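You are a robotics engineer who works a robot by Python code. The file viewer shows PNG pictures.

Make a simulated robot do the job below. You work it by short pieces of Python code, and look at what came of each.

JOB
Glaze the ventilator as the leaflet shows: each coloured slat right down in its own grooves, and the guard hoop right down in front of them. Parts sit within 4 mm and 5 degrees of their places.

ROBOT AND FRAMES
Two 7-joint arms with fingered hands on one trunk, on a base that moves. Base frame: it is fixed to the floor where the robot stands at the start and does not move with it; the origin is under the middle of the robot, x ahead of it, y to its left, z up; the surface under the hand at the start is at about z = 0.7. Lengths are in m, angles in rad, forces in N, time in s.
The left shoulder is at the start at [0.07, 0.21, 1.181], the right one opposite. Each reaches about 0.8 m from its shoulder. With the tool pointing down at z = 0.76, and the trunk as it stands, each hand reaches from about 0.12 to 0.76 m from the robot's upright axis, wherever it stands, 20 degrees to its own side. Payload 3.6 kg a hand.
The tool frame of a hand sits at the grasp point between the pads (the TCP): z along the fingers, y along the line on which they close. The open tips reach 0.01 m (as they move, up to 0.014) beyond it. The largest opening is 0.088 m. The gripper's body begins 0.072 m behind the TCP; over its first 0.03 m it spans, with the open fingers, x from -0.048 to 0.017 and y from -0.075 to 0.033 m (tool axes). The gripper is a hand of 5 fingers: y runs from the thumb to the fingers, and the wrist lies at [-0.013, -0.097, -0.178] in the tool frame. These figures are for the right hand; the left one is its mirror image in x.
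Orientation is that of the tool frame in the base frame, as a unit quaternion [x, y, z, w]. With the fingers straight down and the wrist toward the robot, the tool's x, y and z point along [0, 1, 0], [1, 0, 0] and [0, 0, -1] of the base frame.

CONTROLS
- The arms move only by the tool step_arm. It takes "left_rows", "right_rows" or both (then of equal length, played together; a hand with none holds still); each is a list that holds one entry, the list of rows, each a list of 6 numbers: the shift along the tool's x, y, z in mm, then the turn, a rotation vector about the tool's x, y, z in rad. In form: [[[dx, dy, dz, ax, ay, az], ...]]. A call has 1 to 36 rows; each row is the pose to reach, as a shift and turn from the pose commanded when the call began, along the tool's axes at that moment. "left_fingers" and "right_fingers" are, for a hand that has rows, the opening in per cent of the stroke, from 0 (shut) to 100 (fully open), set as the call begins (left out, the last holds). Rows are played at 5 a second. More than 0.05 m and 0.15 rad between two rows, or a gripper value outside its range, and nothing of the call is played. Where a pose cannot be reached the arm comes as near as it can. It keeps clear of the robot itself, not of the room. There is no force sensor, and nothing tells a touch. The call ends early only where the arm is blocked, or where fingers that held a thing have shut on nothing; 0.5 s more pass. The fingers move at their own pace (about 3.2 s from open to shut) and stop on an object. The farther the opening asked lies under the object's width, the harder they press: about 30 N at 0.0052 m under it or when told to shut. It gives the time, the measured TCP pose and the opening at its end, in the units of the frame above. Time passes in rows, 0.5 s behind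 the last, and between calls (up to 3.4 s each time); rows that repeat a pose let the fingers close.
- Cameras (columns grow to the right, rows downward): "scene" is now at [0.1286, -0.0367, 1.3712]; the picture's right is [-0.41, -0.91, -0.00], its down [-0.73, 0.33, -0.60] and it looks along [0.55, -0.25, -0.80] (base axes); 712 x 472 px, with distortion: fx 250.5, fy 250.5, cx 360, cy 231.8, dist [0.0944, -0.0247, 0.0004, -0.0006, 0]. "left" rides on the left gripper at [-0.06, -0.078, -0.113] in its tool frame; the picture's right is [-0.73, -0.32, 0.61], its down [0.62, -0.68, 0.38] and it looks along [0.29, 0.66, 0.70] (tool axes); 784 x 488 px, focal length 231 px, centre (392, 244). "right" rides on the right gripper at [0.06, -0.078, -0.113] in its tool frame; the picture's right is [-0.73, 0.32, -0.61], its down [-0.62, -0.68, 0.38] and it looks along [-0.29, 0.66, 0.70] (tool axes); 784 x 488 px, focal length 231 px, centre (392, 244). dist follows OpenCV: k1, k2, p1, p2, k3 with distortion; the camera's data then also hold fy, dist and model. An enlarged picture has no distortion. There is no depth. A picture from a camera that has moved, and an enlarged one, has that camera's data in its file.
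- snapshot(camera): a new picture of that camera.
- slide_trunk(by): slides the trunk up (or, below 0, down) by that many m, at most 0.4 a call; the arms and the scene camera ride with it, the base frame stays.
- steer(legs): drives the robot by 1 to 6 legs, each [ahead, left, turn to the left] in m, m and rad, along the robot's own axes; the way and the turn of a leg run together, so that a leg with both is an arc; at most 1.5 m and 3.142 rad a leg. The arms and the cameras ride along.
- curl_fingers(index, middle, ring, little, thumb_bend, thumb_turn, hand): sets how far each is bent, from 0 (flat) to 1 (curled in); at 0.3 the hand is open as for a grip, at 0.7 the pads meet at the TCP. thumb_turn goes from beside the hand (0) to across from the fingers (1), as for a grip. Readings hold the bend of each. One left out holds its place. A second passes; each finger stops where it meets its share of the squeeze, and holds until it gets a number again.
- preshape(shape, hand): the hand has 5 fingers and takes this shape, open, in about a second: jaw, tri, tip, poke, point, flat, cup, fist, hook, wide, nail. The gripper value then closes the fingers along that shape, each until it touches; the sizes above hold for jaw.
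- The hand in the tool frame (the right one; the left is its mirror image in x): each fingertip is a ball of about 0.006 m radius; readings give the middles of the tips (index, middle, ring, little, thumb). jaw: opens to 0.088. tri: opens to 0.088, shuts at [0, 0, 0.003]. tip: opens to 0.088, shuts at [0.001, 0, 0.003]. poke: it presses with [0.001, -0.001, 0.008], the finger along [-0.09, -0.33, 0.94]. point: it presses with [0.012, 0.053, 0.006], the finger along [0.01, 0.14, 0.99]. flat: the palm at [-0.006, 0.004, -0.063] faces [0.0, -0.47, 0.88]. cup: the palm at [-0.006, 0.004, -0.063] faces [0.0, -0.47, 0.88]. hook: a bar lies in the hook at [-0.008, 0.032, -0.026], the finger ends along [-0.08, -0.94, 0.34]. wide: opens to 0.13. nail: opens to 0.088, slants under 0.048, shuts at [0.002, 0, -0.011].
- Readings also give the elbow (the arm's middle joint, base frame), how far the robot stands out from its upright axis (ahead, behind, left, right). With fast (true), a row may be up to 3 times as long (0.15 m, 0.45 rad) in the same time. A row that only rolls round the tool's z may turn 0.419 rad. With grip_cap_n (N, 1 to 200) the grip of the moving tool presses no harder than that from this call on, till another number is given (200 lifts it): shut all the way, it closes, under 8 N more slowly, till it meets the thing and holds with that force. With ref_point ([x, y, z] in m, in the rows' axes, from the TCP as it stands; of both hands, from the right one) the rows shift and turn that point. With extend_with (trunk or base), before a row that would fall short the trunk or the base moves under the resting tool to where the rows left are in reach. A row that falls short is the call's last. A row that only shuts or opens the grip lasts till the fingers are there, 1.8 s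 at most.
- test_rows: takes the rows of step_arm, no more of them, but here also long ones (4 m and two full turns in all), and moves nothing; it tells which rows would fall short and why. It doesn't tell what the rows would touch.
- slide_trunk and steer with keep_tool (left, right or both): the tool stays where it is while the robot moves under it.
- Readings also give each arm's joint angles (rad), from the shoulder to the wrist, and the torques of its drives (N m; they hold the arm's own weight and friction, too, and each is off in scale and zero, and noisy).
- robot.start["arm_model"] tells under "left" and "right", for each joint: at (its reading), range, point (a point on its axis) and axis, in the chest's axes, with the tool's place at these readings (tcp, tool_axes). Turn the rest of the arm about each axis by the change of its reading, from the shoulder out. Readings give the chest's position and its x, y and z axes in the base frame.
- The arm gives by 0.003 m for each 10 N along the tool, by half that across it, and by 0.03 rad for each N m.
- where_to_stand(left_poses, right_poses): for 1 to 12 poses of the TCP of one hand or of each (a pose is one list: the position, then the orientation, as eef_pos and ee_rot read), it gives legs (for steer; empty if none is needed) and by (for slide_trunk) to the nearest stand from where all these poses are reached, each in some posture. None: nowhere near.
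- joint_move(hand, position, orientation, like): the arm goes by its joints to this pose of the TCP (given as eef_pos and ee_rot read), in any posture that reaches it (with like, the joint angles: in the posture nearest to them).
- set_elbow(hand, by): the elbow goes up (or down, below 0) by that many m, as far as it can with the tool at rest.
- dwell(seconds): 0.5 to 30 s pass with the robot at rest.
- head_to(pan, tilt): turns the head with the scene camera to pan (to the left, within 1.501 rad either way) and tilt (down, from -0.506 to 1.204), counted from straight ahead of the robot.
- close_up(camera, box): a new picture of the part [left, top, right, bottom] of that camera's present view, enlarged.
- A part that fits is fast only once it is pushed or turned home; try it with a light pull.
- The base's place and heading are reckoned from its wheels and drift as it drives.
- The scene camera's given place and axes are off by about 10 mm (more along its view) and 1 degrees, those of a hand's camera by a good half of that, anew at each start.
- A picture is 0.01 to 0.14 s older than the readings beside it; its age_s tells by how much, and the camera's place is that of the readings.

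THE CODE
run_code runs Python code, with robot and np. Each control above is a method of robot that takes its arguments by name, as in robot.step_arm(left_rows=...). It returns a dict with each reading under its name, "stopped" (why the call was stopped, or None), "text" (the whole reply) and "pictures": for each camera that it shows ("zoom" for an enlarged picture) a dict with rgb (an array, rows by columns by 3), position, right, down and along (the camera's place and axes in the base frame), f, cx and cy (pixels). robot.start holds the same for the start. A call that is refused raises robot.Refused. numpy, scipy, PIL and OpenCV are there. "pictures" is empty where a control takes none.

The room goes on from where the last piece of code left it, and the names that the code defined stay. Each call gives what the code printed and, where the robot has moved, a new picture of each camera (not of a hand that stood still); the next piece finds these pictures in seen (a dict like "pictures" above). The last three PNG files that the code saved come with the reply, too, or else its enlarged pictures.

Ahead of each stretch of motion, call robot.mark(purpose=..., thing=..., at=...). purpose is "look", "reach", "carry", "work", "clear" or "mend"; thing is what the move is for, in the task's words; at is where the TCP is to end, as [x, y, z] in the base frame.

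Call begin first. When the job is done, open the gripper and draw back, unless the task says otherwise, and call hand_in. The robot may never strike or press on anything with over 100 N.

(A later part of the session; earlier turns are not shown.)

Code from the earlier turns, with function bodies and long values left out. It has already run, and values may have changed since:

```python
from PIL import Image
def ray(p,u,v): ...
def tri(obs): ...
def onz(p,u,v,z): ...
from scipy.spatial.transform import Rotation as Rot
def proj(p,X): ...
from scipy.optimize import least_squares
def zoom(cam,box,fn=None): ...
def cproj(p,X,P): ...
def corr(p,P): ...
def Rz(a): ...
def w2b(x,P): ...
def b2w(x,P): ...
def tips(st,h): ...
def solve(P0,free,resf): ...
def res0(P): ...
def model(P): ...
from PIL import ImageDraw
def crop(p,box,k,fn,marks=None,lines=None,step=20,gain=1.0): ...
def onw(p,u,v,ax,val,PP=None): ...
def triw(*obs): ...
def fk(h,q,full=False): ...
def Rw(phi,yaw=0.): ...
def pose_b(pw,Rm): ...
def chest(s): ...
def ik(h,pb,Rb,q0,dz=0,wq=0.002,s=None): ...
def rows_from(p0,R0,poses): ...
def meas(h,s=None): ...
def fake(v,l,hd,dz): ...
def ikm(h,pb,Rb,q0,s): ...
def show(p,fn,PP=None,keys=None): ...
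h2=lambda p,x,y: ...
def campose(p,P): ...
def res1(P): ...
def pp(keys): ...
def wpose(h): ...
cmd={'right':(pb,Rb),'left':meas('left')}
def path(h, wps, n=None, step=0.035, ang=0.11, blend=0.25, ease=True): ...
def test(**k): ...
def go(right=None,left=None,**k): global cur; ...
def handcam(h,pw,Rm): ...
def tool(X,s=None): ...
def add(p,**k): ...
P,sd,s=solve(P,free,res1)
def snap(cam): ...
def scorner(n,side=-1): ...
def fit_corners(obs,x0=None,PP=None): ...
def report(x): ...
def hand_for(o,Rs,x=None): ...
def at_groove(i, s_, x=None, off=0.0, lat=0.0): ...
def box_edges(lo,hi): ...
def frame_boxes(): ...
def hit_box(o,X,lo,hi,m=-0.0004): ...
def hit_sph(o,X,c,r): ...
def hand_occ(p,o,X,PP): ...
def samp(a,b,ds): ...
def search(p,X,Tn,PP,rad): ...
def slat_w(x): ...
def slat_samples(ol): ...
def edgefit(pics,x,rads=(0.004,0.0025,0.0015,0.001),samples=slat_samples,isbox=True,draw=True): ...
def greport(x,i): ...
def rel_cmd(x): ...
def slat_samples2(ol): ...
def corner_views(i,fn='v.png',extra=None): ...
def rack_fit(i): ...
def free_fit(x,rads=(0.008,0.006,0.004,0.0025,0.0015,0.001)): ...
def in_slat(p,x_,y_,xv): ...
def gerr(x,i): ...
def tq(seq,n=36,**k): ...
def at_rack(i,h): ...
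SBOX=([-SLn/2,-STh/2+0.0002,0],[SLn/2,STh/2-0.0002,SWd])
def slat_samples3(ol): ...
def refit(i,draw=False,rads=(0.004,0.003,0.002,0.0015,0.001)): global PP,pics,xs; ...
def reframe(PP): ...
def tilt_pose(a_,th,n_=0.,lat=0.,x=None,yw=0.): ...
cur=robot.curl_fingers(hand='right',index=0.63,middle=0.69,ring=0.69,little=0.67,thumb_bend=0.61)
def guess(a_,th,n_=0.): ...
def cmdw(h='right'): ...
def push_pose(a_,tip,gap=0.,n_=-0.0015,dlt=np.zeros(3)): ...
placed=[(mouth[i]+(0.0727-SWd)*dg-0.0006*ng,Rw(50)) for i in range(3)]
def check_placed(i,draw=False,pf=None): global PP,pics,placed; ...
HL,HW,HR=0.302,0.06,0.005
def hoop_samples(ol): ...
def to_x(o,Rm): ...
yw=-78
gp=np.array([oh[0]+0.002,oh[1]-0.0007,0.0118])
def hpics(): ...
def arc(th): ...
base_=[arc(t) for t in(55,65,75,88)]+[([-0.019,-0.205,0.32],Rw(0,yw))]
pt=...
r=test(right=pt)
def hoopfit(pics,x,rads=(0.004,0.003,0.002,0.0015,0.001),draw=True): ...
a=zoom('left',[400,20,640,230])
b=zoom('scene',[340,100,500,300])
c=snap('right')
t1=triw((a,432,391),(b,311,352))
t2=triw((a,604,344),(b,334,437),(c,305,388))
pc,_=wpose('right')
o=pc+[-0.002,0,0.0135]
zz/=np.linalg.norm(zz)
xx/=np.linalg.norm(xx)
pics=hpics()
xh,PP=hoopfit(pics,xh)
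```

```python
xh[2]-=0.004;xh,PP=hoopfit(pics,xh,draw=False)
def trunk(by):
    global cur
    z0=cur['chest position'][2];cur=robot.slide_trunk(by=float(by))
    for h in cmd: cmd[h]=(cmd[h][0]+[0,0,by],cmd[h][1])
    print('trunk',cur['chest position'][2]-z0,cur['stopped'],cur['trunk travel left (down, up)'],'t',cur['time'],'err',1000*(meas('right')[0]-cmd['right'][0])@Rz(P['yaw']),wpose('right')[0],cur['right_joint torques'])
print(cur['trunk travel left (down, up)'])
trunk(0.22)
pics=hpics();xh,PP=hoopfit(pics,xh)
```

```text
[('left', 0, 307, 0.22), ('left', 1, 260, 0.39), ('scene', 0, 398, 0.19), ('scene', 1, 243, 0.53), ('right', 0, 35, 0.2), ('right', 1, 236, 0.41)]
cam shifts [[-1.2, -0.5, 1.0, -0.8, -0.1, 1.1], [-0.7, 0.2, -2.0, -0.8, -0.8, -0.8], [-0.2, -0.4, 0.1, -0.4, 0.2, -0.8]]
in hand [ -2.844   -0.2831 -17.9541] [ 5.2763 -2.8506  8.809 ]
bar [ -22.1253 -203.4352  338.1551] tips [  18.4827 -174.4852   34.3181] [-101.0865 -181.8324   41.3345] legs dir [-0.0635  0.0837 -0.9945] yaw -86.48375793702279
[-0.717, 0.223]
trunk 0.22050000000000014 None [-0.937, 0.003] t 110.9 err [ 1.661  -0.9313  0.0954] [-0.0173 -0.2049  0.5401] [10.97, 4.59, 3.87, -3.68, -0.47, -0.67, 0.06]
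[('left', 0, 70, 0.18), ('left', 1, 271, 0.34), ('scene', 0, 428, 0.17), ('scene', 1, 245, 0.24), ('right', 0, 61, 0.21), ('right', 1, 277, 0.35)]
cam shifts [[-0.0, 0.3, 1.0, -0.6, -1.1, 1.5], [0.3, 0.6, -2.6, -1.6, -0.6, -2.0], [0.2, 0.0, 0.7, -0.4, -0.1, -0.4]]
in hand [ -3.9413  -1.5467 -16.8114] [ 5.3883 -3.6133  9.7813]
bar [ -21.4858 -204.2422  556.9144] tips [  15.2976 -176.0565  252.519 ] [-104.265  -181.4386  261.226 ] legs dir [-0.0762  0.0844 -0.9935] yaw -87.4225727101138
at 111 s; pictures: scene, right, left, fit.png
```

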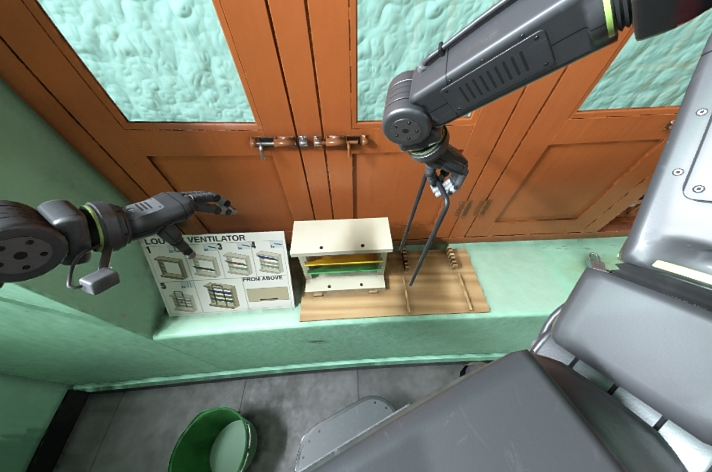

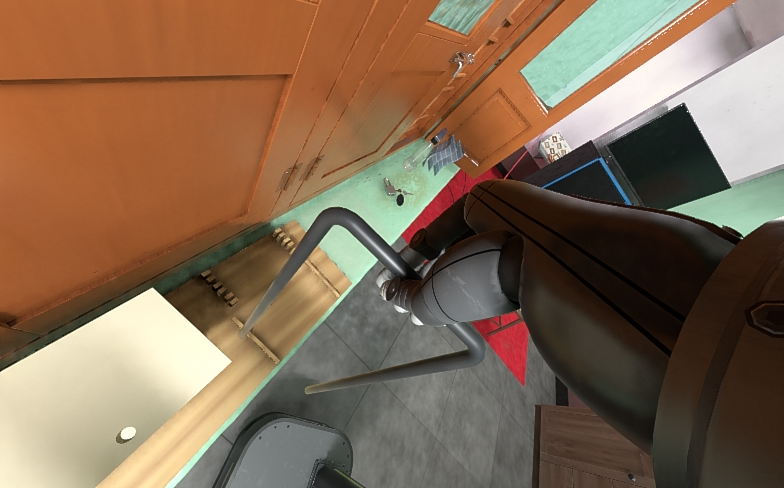

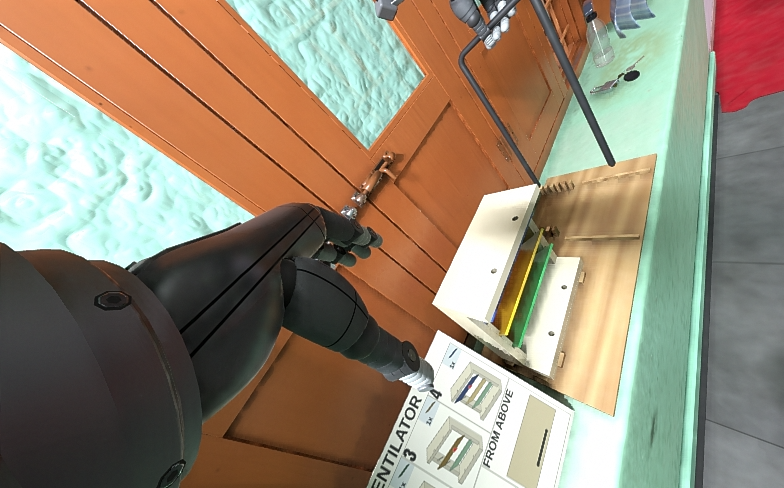

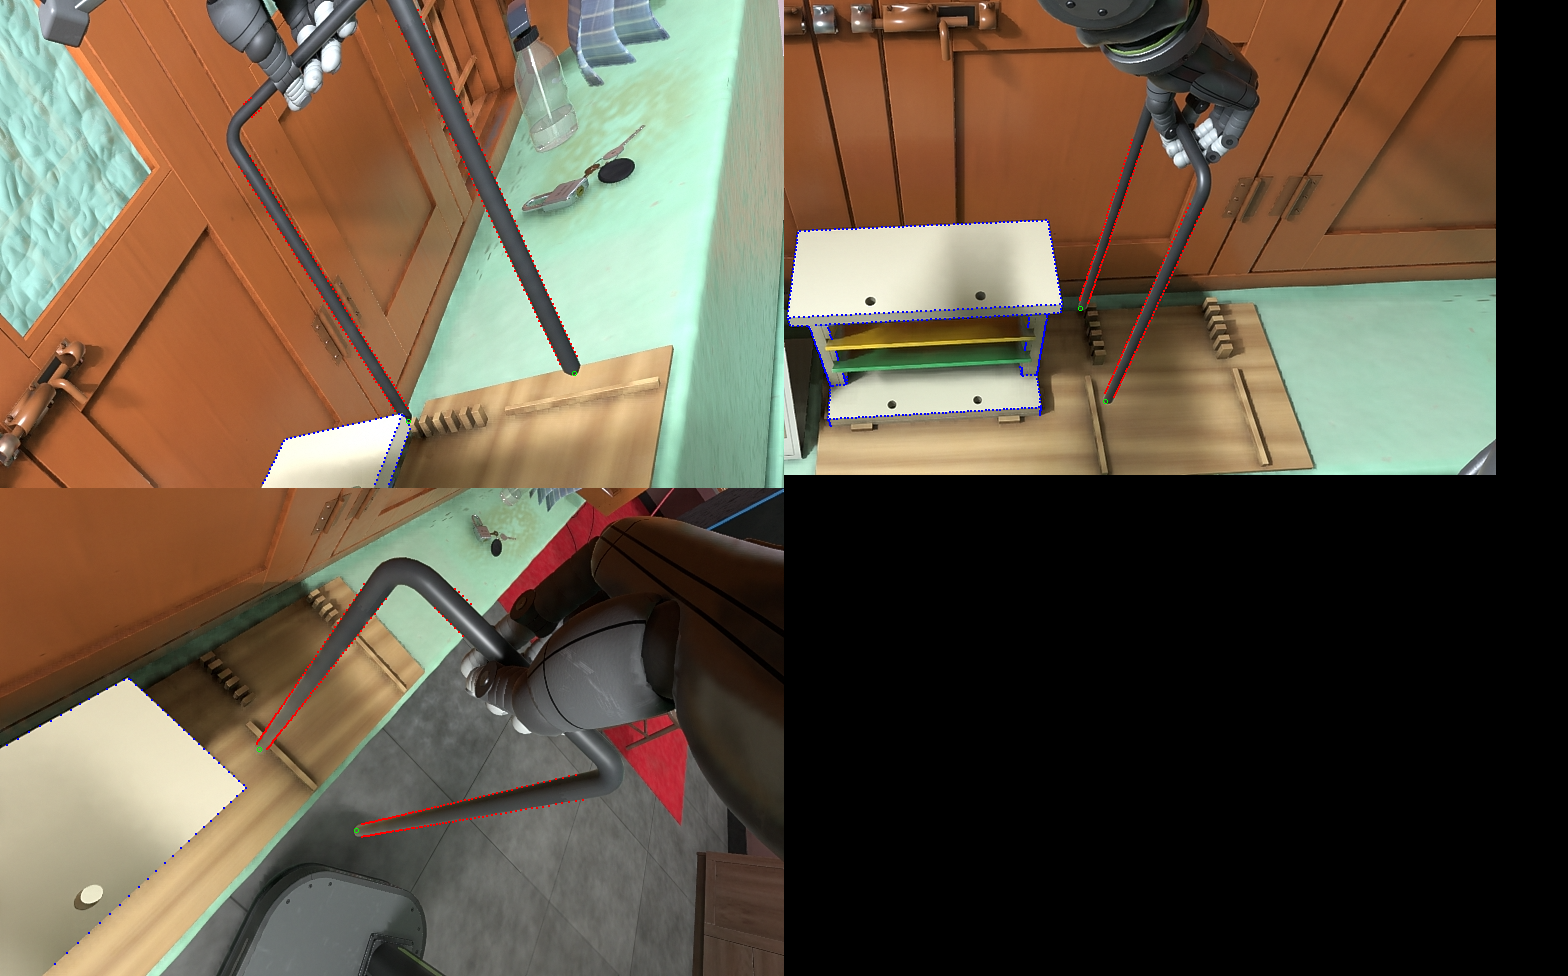

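```python
hv=P['hv'];Ht=P['H']
def hoop_at(ztip,x,dv=0.,dl=0.): return hand_for([hv+dv,dl,ztip+HL],Rw(0),x)
seq=[hand_for([-0.022,-0.215,0.615],Rw(-3,-72),xh),hand_for([-0.005,-0.12,0.618],Rw(-1,-32),xh),hoop_at(Ht+0.018,xh)]
pt=path('right',seq,step=0.018,ang=0.085);print(len(pt))
r=test(right=pt+[pose_b(*hoop_at(z,xh)) for z in(0.27,0.24,0.2)])
if 'every row is in reach' in r['text']:
    go(right=pt)
    def hpics(): 
        so,sR=slat_w(xh);out=[]
        for cam in('left','scene'):
            f_=snap(cam);uv=cproj(f_,w2b(np.array([so+sR@[sx*HW,0,z] for sx in(1,-1) for z in(0.02,HL)]+[[0,0.14,0.1],[0,-0.14,0.1]]),P),P);lo=np.maximum(uv.min(0)-15,0);hi=np.minimum(uv.max(0)+15,f_['rgb'].shape[1::-1])
            out.append(zoom(cam,[lo[0],lo[1],hi[0],hi[1]]))
        return out+[zoom('right',[100,170,560,488])]
    pics=hpics();xh,PP=hoopfit(pics,xh,rads=(0.008,0.006,0.004,0.003,0.002,0.001))
```

```text
23
every row is in reach
right fingertips at the last pose, as now bent (base frame): [[0.611, 0.007, 1.195], [0.6, -0.005, 1.198], [0.596, -0.018, 1.198], [0.598, -0.032, 1.207], [0.605, 0.004, 1.197]]
right at [0.0169 0.0044 0.5923] err mm [-1.1615 -0.9179  0.3775] rot [-0.0027  0.0013 -0.0012] w 0.0 q [-0.766, 2.445, 0.846, 2.087, 1.225, -1.049, 1.66] tq [12.8, 3.01, 6.45, -3.47, -0.86, 0.06, 0.11]
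tips [[0.0044, 0.003, 0.0039], [-0.009, -0.0055, -0.0008], [-0.0227, -0.0065, -0.0018], [-0.0362, -0.0007, -0.0109], [0.0013, -0.0015, 0.0009]] [0.7, 0.74, 0.74, 0.73, 0.73, 1.0]
t 116.2 stopped None chest [0.0804, 0.1691, 1.4003]
[('left', 0, 506, 0.2), ('left', 1, 274, 0.35), ('scene', 0, 429, 0.18), ('scene', 1, 274, 0.63), ('right', 0, 304, 0.1), ('right', 1, 278, 0.45)]
cam shifts [[0.1, 0.8, 2.1, 0.6, -0.3, 1.6], [-0.2, 0.3, -0.4, -1.1, -1.0, -0.7], [0.2, -0.0, 0.7, -0.4, -0.4, -0.4]]
in hand [ -2.4606   0.3596 -15.8656] [ 7.5791 -4.3128  8.78  ]
bar [ 16.337   0.966 607.971] tips [  3.9676  55.1454 305.1252] [  6.0053 -64.8166 307.3551] legs dir [-0.0376 -0.0192 -0.9991] yaw 0.9731781614341809
at 116 s; pictures: scene, right, fit.png
```

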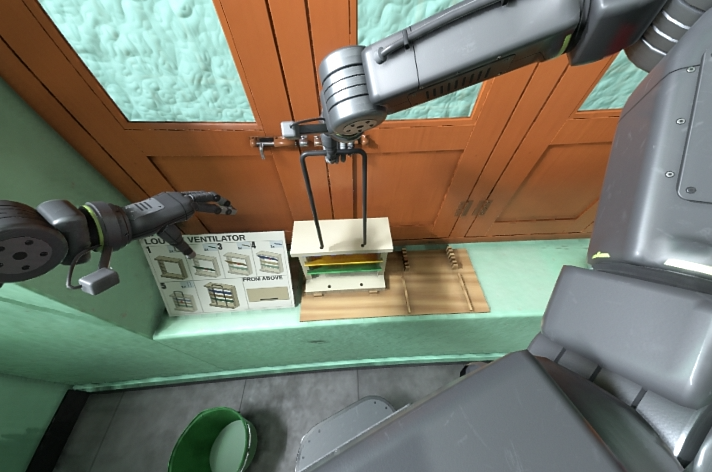

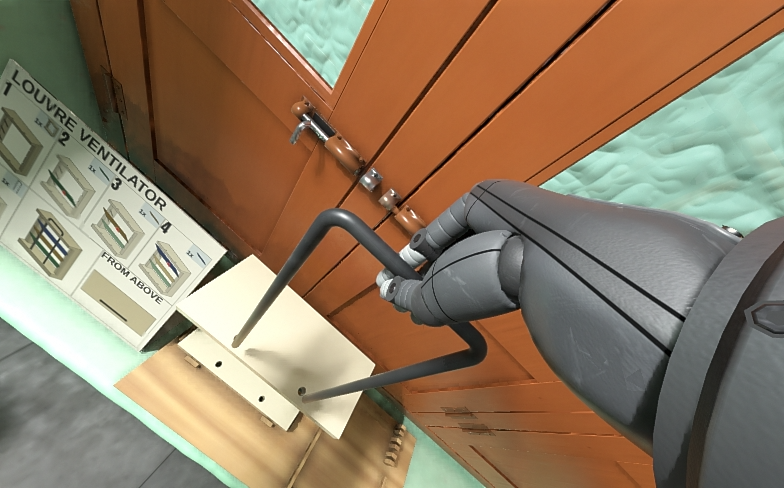

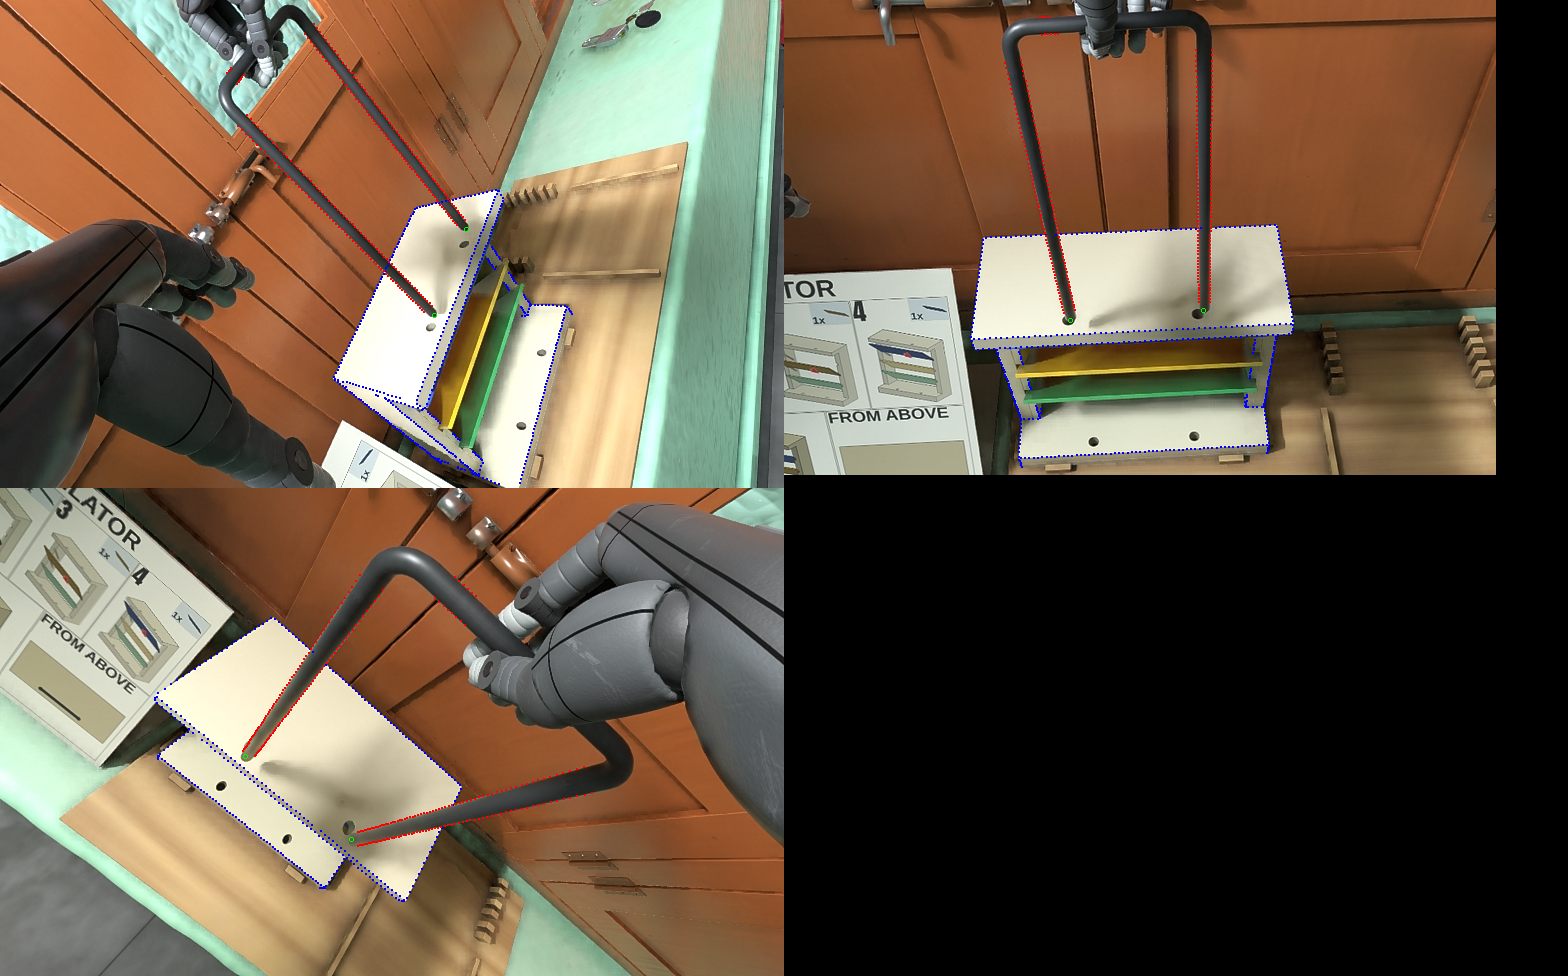

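```python
pics=hpics();xh,PP=hoopfit(pics,xh,draw=False)
xc=rel_cmd(xh)
go(right=path('right',[hoop_at(Ht+0.007,xc)],n=5))
pics=hpics();xh,PP=hoopfit(pics,xh,rads=(0.006,0.004,0.003,0.002,0.001),draw=False)
def hole_views(z,fn='v.png'):
    sheet=Image.new('RGB',(1500,976))
    for k,cam in enumerate(('scene','right','left')):
        f_=snap(cam)
        for j,sg in enumerate((1,-1)):
            X=w2b([hv,sg*0.06,z+0.005],P);u,v=cproj(f_,X,P)
            if not(0<u<780 and 0<v<480): continue
            zz=zoom(cam,[max(u-25,0),max(v-25,0),u+25,min(v+25,f_['rgb'].shape[0])]);u,v=cproj(zz,X,P);r_=int(0.03*zz['f']/((X-zz['position'])@zz['along']))
            sheet.paste(Image.fromarray(zz['rgb']).crop((int(u-r_),int(v-r_),int(u+r_),int(v+r_))).resize((488,488),Image.BICUBIC),(500*k,488*j))
    sheet.save(fn)
hole_views(Ht)
```

```text
[('left', 0, 525, 0.18), ('left', 1, 274, 0.36), ('scene', 0, 428, 0.17), ('scene', 1, 274, 0.61), ('right', 0, 305, 0.1), ('right', 1, 278, 0.46)]
cam shifts [[0.1, 0.6, 2.1, 0.5, -0.2, 1.6], [-0.2, 0.3, -0.4, -1.0, -1.0, -0.7], [0.2, -0.1, 0.8, -0.5, -0.4, -0.3]]
in hand [ -2.4804   0.2941 -15.9256] [ 7.5767 -4.3135  8.7426]
bar [ 16.2709   0.9316 608.0232] tips [  3.8831  55.0956 305.1754] [  5.9989 -64.8649 307.4083] legs dir [-0.0375 -0.0193 -0.9991] yaw 1.0104274488198286
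right at [0.0174 0.0044 0.5816] err mm [-0.9119 -0.2954  0.2793] rot [-0.0015  0.0052  0.0042] w 0.0 q [-0.784, 2.438, 0.829, 2.124, 1.129, -1.051, 1.747] tq [12.01, 2.92, 6.08, -3.76, -0.97, 0.04, 0.11]
tips [[0.0044, 0.003, 0.0039], [-0.009, -0.0055, -0.0008], [-0.0227, -0.0065, -0.0018], [-0.0362, -0.0007, -0.0109], [0.0013, -0.0015, 0.0009]] [0.7, 0.74, 0.74, 0.73, 0.73, 1.0]
t 117.8 stopped None chest [0.0804, 0.1691, 1.4003]
[('left', 0, 527, 0.19), ('left', 1, 273, 0.39), ('scene', 0, 430, 0.16), ('scene', 1, 273, 0.67), ('right', 0, 305, 0.13), ('right', 1, 277, 0.48)]
cam shifts [[-0.1, 0.7, 2.2, 0.5, 0.1, 1.4], [0.9, 0.4, 0.3, -0.6, -0.3, -2.2], [0.4, 0.0, 0.7, -0.4, -0.4, -0.3]]
in hand [ -3.558    0.406  -16.7778] [ 8.614  -4.6251  8.7208]
bar [ 16.3234  -0.5346 598.0037] tips [  9.4953  57.7226 295.7398] [ 10.2423 -62.2731 296.4156] legs dir [-0.0214 -0.0058 -0.9998] yaw 0.35665100654807125
at 118 s; pictures: scene, right, v.png
```

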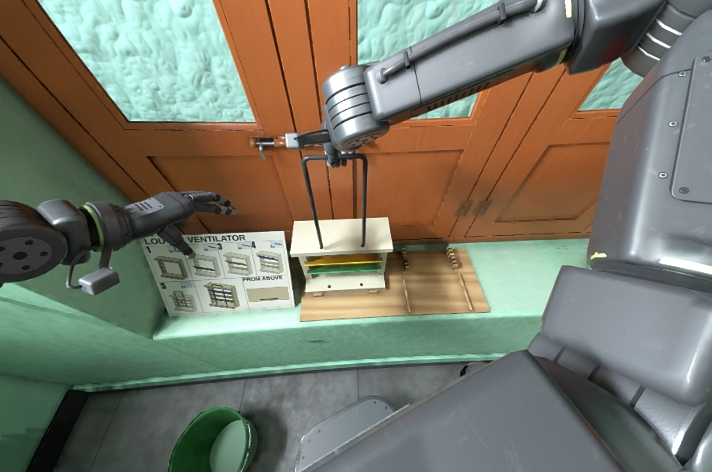

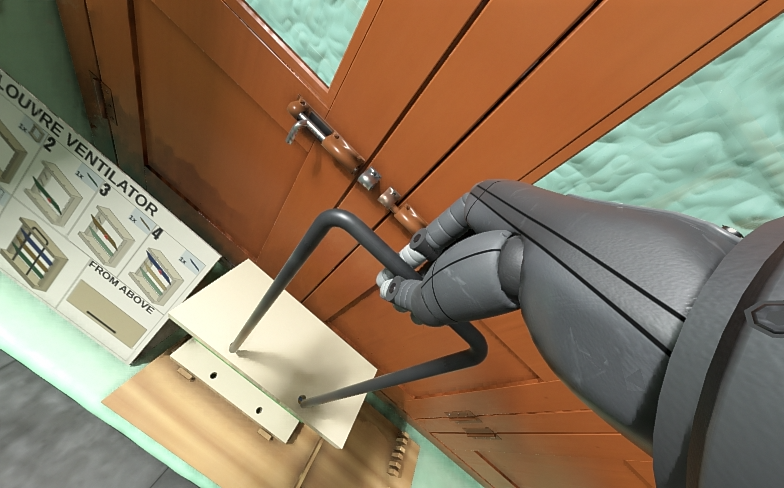

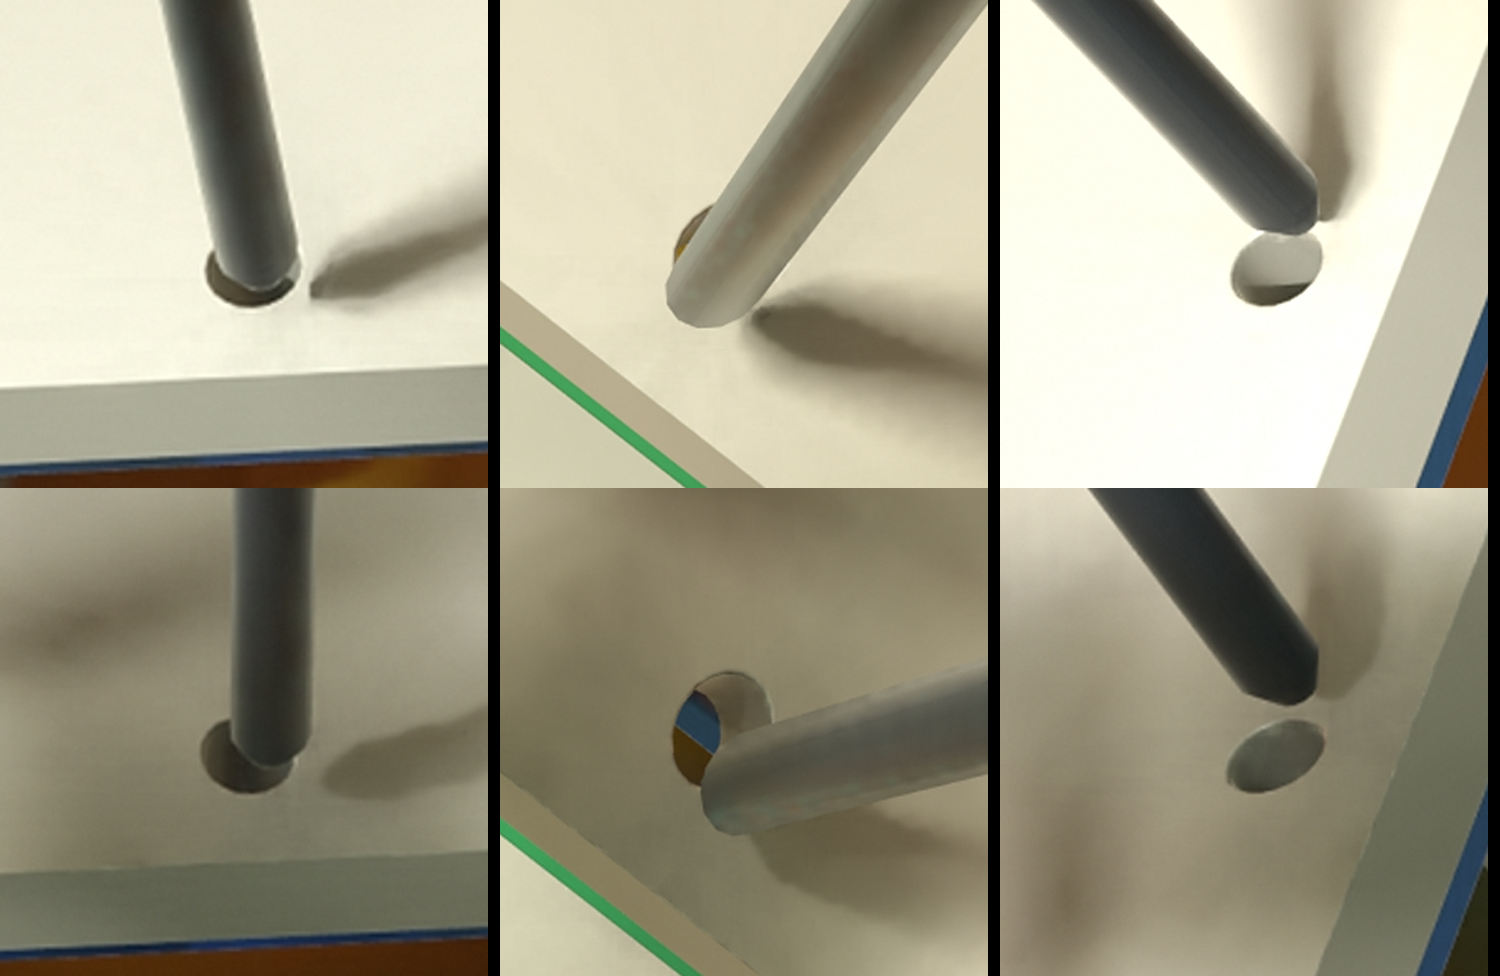

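```python
def tiperr(x):
    so,sR=slat_w(x);return np.array([so+sR@[s_*HW,0,HL]-[hv,s_*0.06,0] for s_ in(1,-1)])
E=tiperr(xh).mean(0);pc,Rc_=cmdw()
go(right=path('right',[(pc+[-E[0],-E[1],Ht+0.003-E[2]],Rz(np.radians(-0.3))@Rc_)],n=4))
pics=hpics();xh,PP=hoopfit(pics,xh,draw=False);E=tiperr(xh);print(E*1000)
if np.linalg.norm(E[:,:2],axis=1).max()<0.0022:
    pc,Rc_=cmdw();e=E.mean(0)
    go(right=[pose_b(pc+[-0.6*e[0],-0.6*e[1],-dz],Rc_) for dz in(0.001,0.004,0.008,0.012,0.017,0.022)])
    pics=hpics();xh,PP=hoopfit(pics,xh,draw=False);print(tiperr(xh)*1000)
hole_views(Ht)
```

```text
right at [0.0264 0.0061 0.577 ] err mm [ 2.1475 -0.8352  0.5031] rot [-0.0031 -0.0023 -0.001 ] w 0.0 q [-0.803, 2.45, 0.824, 2.103, 1.107, -1.047, 1.763] tq [12.16, 2.85, 6.2, -3.77, -0.98, 0.0, 0.1]
tips [[0.0044, 0.003, 0.0039], [-0.009, -0.0055, -0.0008], [-0.0227, -0.0065, -0.0018], [-0.0362, -0.0007, -0.0109], [0.0013, -0.0015, 0.0009]] [0.7, 0.74, 0.74, 0.73, 0.73, 1.0]
t 118.9 stopped None chest [0.0805, 0.1691, 1.4003]
[('left', 0, 517, 0.19), ('left', 1, 274, 0.41), ('scene', 0, 427, 0.17), ('scene', 1, 274, 0.71), ('right', 0, 305, 0.07), ('right', 1, 278, 0.51)]
cam shifts [[0.0, 0.7, 2.1, 0.5, -0.2, 1.5], [0.8, 1.4, -0.8, -1.7, -1.6, -0.9], [0.2, 0.0, 0.8, -0.4, -0.1, -0.5]]
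in hand [ -2.9851  -1.8302 -16.8261] [ 8.9146 -4.5625  8.5708]
bar [ 22.8399   1.4838 593.1731] tips [ 17.1457  59.456  290.8309] [ 16.9782 -60.5411 291.6394] legs dir [-0.0191 -0.0067 -0.9998] yaw -0.07998095278316578
[[  1.3614  -0.544  290.8309]
 [  1.1939  -0.5411 291.6394]]
right at [0.0254 0.007  0.556 ] err mm [ 1.9235 -0.2559  1.5031] rot [-0.0031 -0.0023 -0.001 ] w 0.0 q [-0.848, 2.463, 0.808, 2.114, 1.038, -1.042, 1.822] tq [12.3, 2.28, 5.93, -3.03, -0.94, -0.18, 0.12]
tips [[0.0044, 0.003, 0.0039], [-0.009, -0.0055, -0.0008], [-0.0227, -0.0065, -0.0018], [-0.0362, -0.0007, -0.0109], [0.0013, -0.0015, 0.0009]] [0.7, 0.74, 0.74, 0.73, 0.73, 1.0]
t 120.8 stopped None chest [0.0805, 0.1691, 1.4003]
[('left', 0, 527, 0.16), ('left', 1, 268, 0.45), ('scene', 0, 428, 0.17), ('scene', 1, 267, 0.67), ('right', 0, 305, 0.14), ('right', 1, 269, 0.53)]
cam shifts [[-0.1, 0.8, 2.3, 0.4, -0.1, 1.3], [0.9, 0.9, -0.3, -0.3, -1.3, -1.0], [0.2, -0.1, 0.8, -0.4, -0.3, -0.4]]
in hand [ -2.3445  -1.4131 -17.1598] [ 8.8765 -4.6889  8.4871]
bar [ 22.1176   3.0517 572.6022] tips [ 16.6123  60.344  270.1269] [ 16.6003 -59.6512 271.2023] legs dir [-0.0182 -0.009  -0.9998] yaw -0.00575730315097152
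[[  0.8281   0.344  270.1269]
 [  0.816    0.3488 271.2023]]
at 121 s; pictures: scene, right, v.png
```

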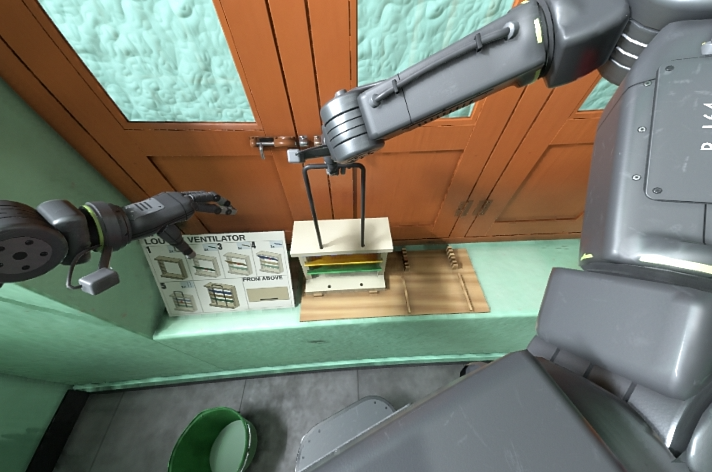

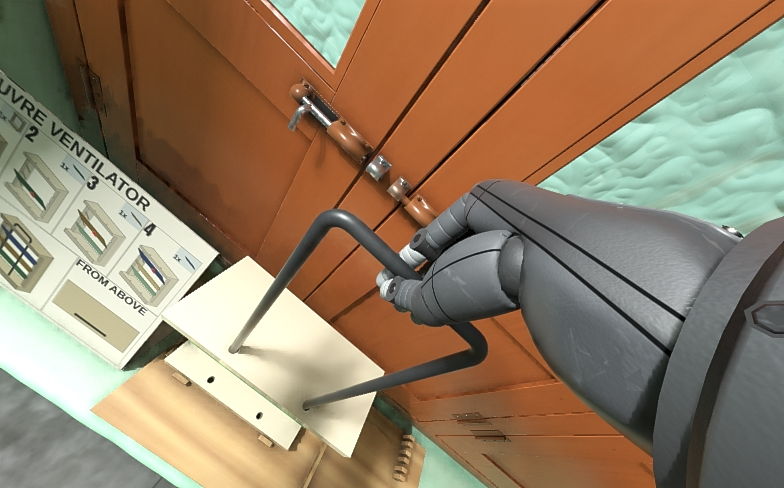

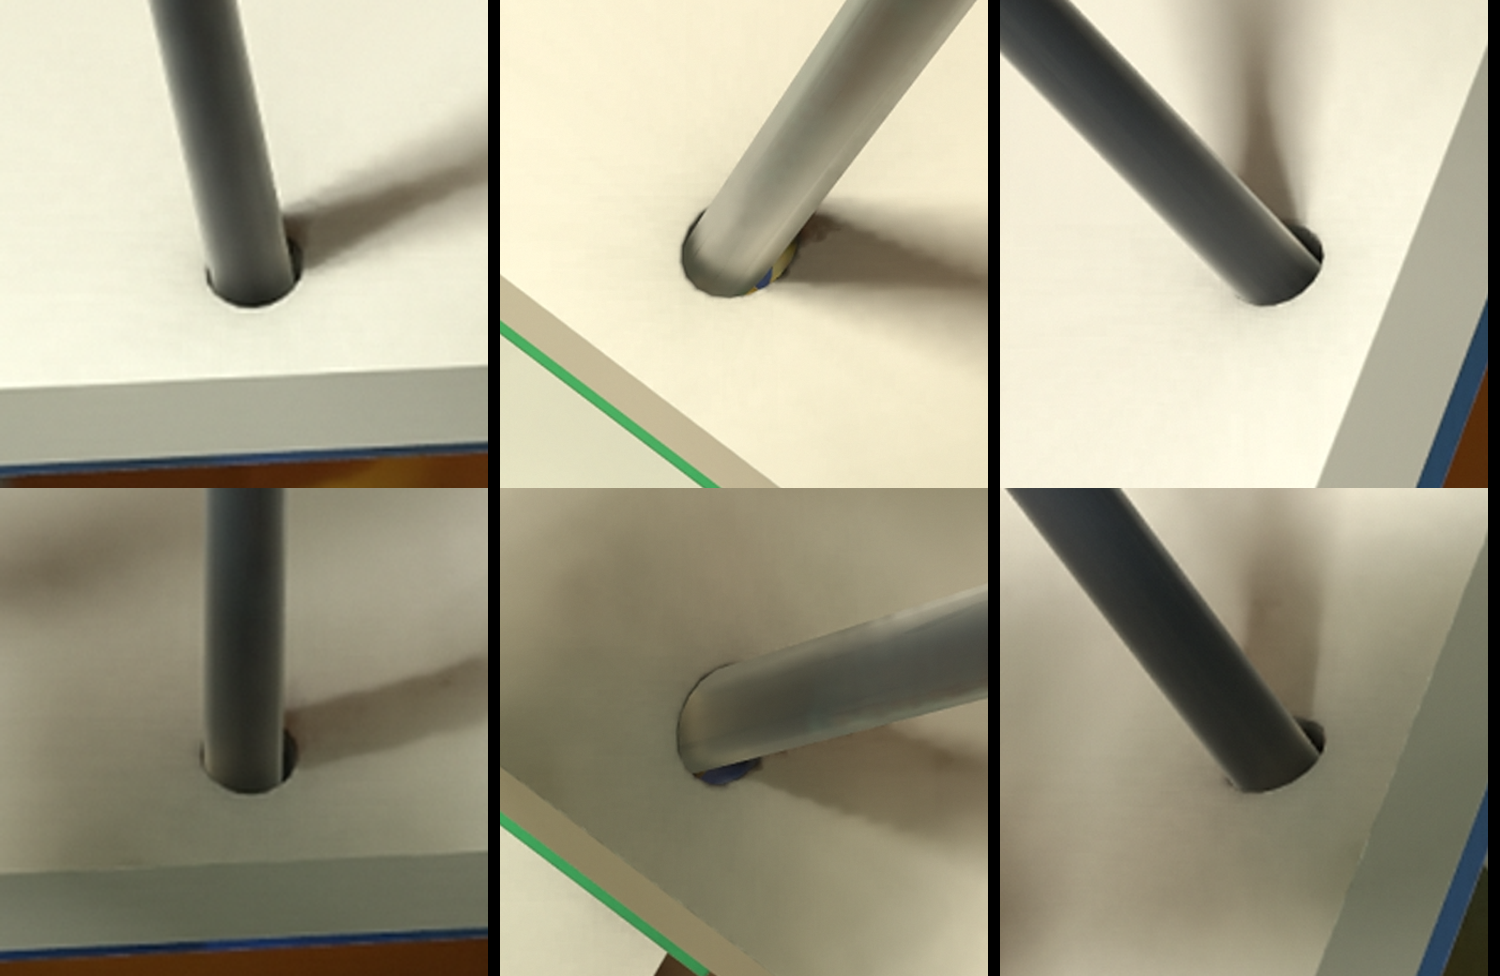

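```python
def plumb_pose(dz,gv=1.8,gl=1.3):
    so,sR=slat_w(xh);pc,Rc_=cmdw();d=sR[:,2]
    dR=Rot.from_rotvec([-gl*d[1],gv*d[0],-np.arctan2(-sR[0,0],sR[1,0])]).as_matrix()
    return np.array([hv,0,so[2]-dz])+dR@(pc-so),dR@Rc_
so,sR=slat_w(xh);w=plumb_pose(0.015,1,1);print('check',w[1]@cmdw()[1].T@sR[:,2])
go(right=path('right',[plumb_pose(0.015)],n=4))
pics=hpics();xh,PP=hoopfit(pics,xh,draw=False);so,sR=slat_w(xh)
if np.linalg.norm(so[:2]-[hv,0])<0.003:
    trunk(-0.14)
    pics=hpics();xh,PP=hoopfit(pics,xh);print(tiperr(xh)*1000)
```

```text
check [-0. -0. -1.]
right at [0.0177 0.0042 0.5416] err mm [-0.0259 -0.2633  1.9996] rot [-0.0041  0.001   0.0007] w 0.0 q [-0.878, 2.449, 0.791, 2.168, 0.93, -1.061, 1.911] tq [12.16, 1.88, 6.05, -2.69, -0.95, -0.27, 0.12]
tips [[0.0044, 0.003, 0.0039], [-0.009, -0.0055, -0.0008], [-0.0227, -0.0065, -0.0018], [-0.0362, -0.0007, -0.0109], [0.0013, -0.0015, 0.0009]] [0.7, 0.74, 0.74, 0.73, 0.73, 1.0]
t 122.0 stopped None chest [0.0806, 0.1691, 1.4003]
[('left', 0, 511, 0.2), ('left', 1, 254, 0.47), ('scene', 0, 426, 0.16), ('scene', 1, 241, 0.64), ('right', 0, 305, 0.06), ('right', 1, 258, 0.55)]
cam shifts [[-0.1, 0.9, 2.1, 0.6, -0.1, 1.3], [0.7, 0.9, -0.7, -2.0, -0.8, 0.1], [0.3, -0.0, 0.7, -0.5, -0.3, -0.5]]
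in hand [ -3.2118  -0.3368 -16.3741] [ 9.447  -4.6345  8.5844]
bar [ 15.2554  -0.6066 557.4074] tips [ 15.6146  59.9769 255.5241] [ 15.6746 -60.0229 255.2923] legs dir [ 0.0013  0.0019 -1.    ] yaw 0.028644483644645287
trunk -0.1392 None [-0.797, 0.143] t 124.1 err [ 0.1535 -0.73    2.6996] [0.0179 0.0037 0.4023] [12.15, 2.53, 6.24, -2.97, -0.99, -0.13, 0.14]
[('left', 0, 557, 0.26), ('left', 1, 239, 0.51), ('scene', 0, 425, 0.14), ('scene', 1, 219, 0.53), ('right', 0, 295, 0.08), ('right', 1, 206, 0.42)]
cam shifts [[-0.3, -0.7, 1.0, 0.3, 1.9, 0.9], [1.0, -0.8, -0.1, 0.3, -0.3, -1.9], [-0.2, -0.6, 0.7, -0.9, -0.0, -0.6]]
in hand [ -2.812   -0.0087 -16.9563] [ 9.5422 -4.6772  8.7182]
bar [ 15.6001  -0.6878 418.7635] tips [ 15.5844  59.6908 116.839 ] [ 15.3653 -60.3089 116.6886] legs dir [-0.0004  0.0013 -1.    ] yaw -0.10459175607220723
[[ -0.1998  -0.3092 116.839 ]
 [ -0.4189  -0.3089 116.6886]]
at 124 s; pictures: scene, right, left, fit.png
```

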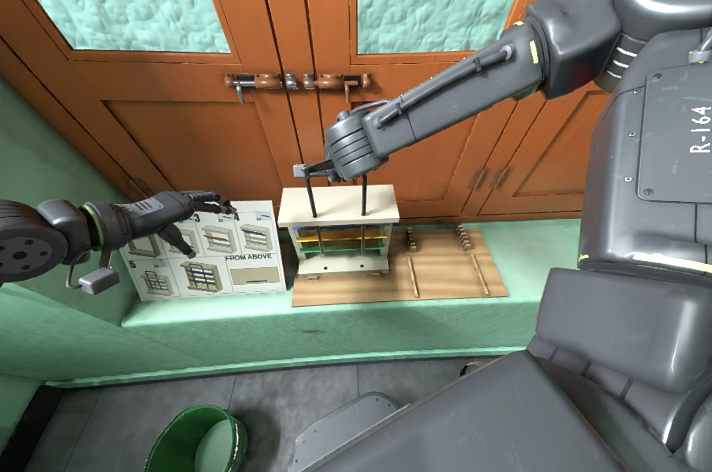

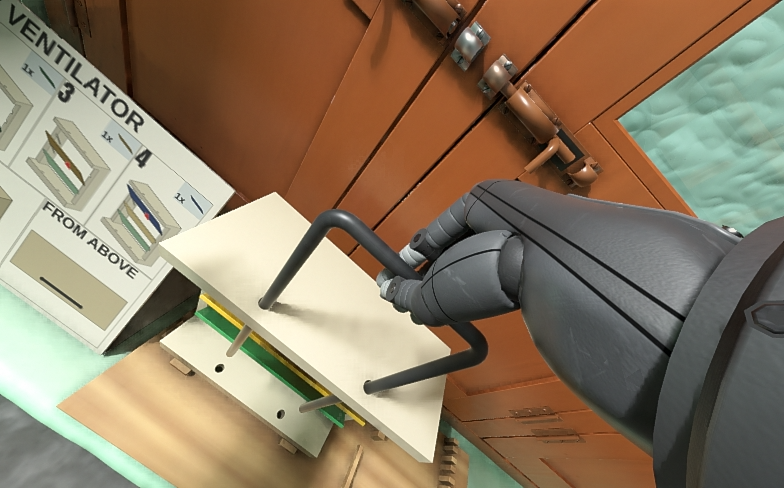

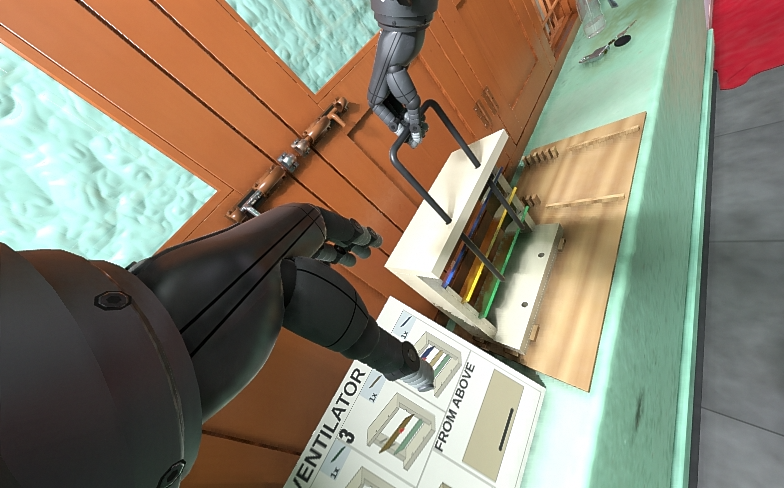

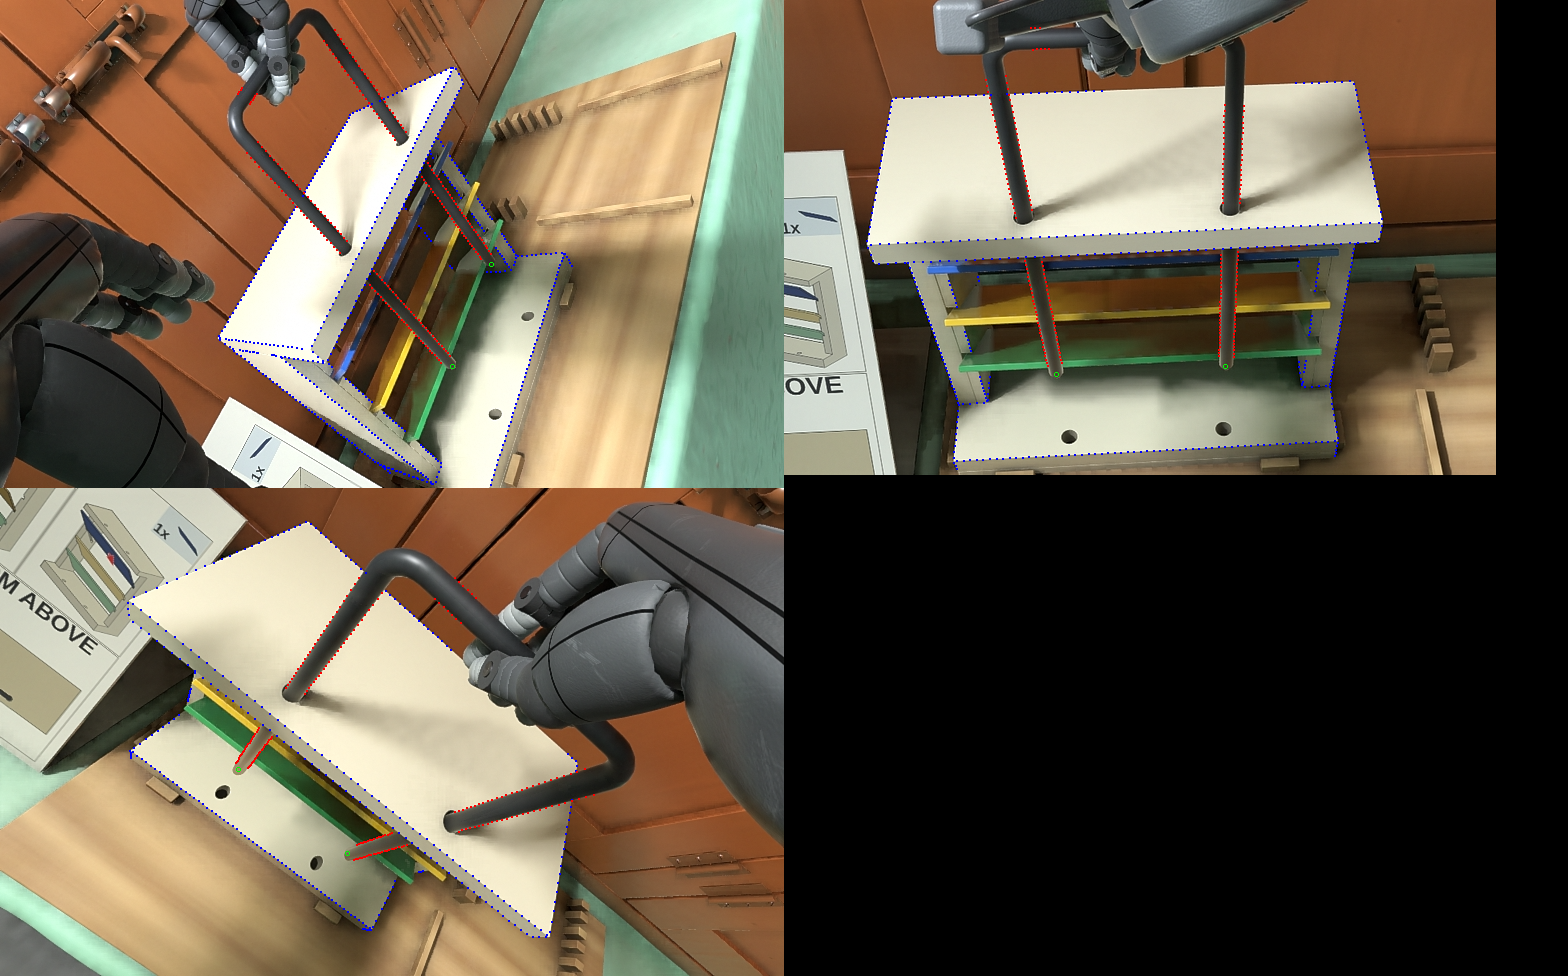

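```python
trunk(-0.084)
pics=hpics();xh,PP=hoopfit(pics,xh,draw=False);E=tiperr(xh);print(E*1000)
if np.linalg.norm(E[:,:2],axis=1).max()<0.0022:
    low=b2w(tips(cur,'right'),P)[:,2].min()-0.0065-Ht;print('finger gap',low)
    trunk(-(low-0.002))
    pics=hpics();xh,PP=hoopfit(pics,xh,draw=False);print(tiperr(xh)*1000)
hole_views(P['tb']);zoom('left',[360,110,500,240],'a.png');
```

```text
trunk -0.08370000000000011 None [-0.713, 0.227] t 125.7 err [ 0.7136 -0.5147  2.8996] [0.0184 0.0039 0.3185] [12.25, 1.92, 6.07, -3.13, -0.95, -0.13, 0.05]
[('left', 0, 468, 0.25), ('left', 1, 248, 0.61), ('scene', 0, 413, 0.2), ('scene', 1, 226, 0.63), ('right', 0, 306, 0.12), ('right', 1, 227, 0.52)]
cam shifts [[-0.6, 0.0, 0.6, 1.6, 0.6, 1.3], [0.9, -1.2, 0.3, -0.7, -0.6, -2.0], [-0.3, -0.8, 0.6, -0.9, -0.1, -0.8]]
in hand [ -2.792   -1.218  -16.2444] [ 8.7812 -4.7619  8.7035]
bar [ 15.0908  -0.5572 334.0585] tips [19.1238 59.6769 32.1321] [ 18.8619 -60.3228  32.0356] legs dir [ 0.0129  0.0008 -0.9999] yaw -0.12508952172126098
[[ 3.3396 -0.3231 32.1321]
 [ 3.0776 -0.3228 32.0356]]
at 126 s; pictures: scene, right, left, v.png, a.png
```

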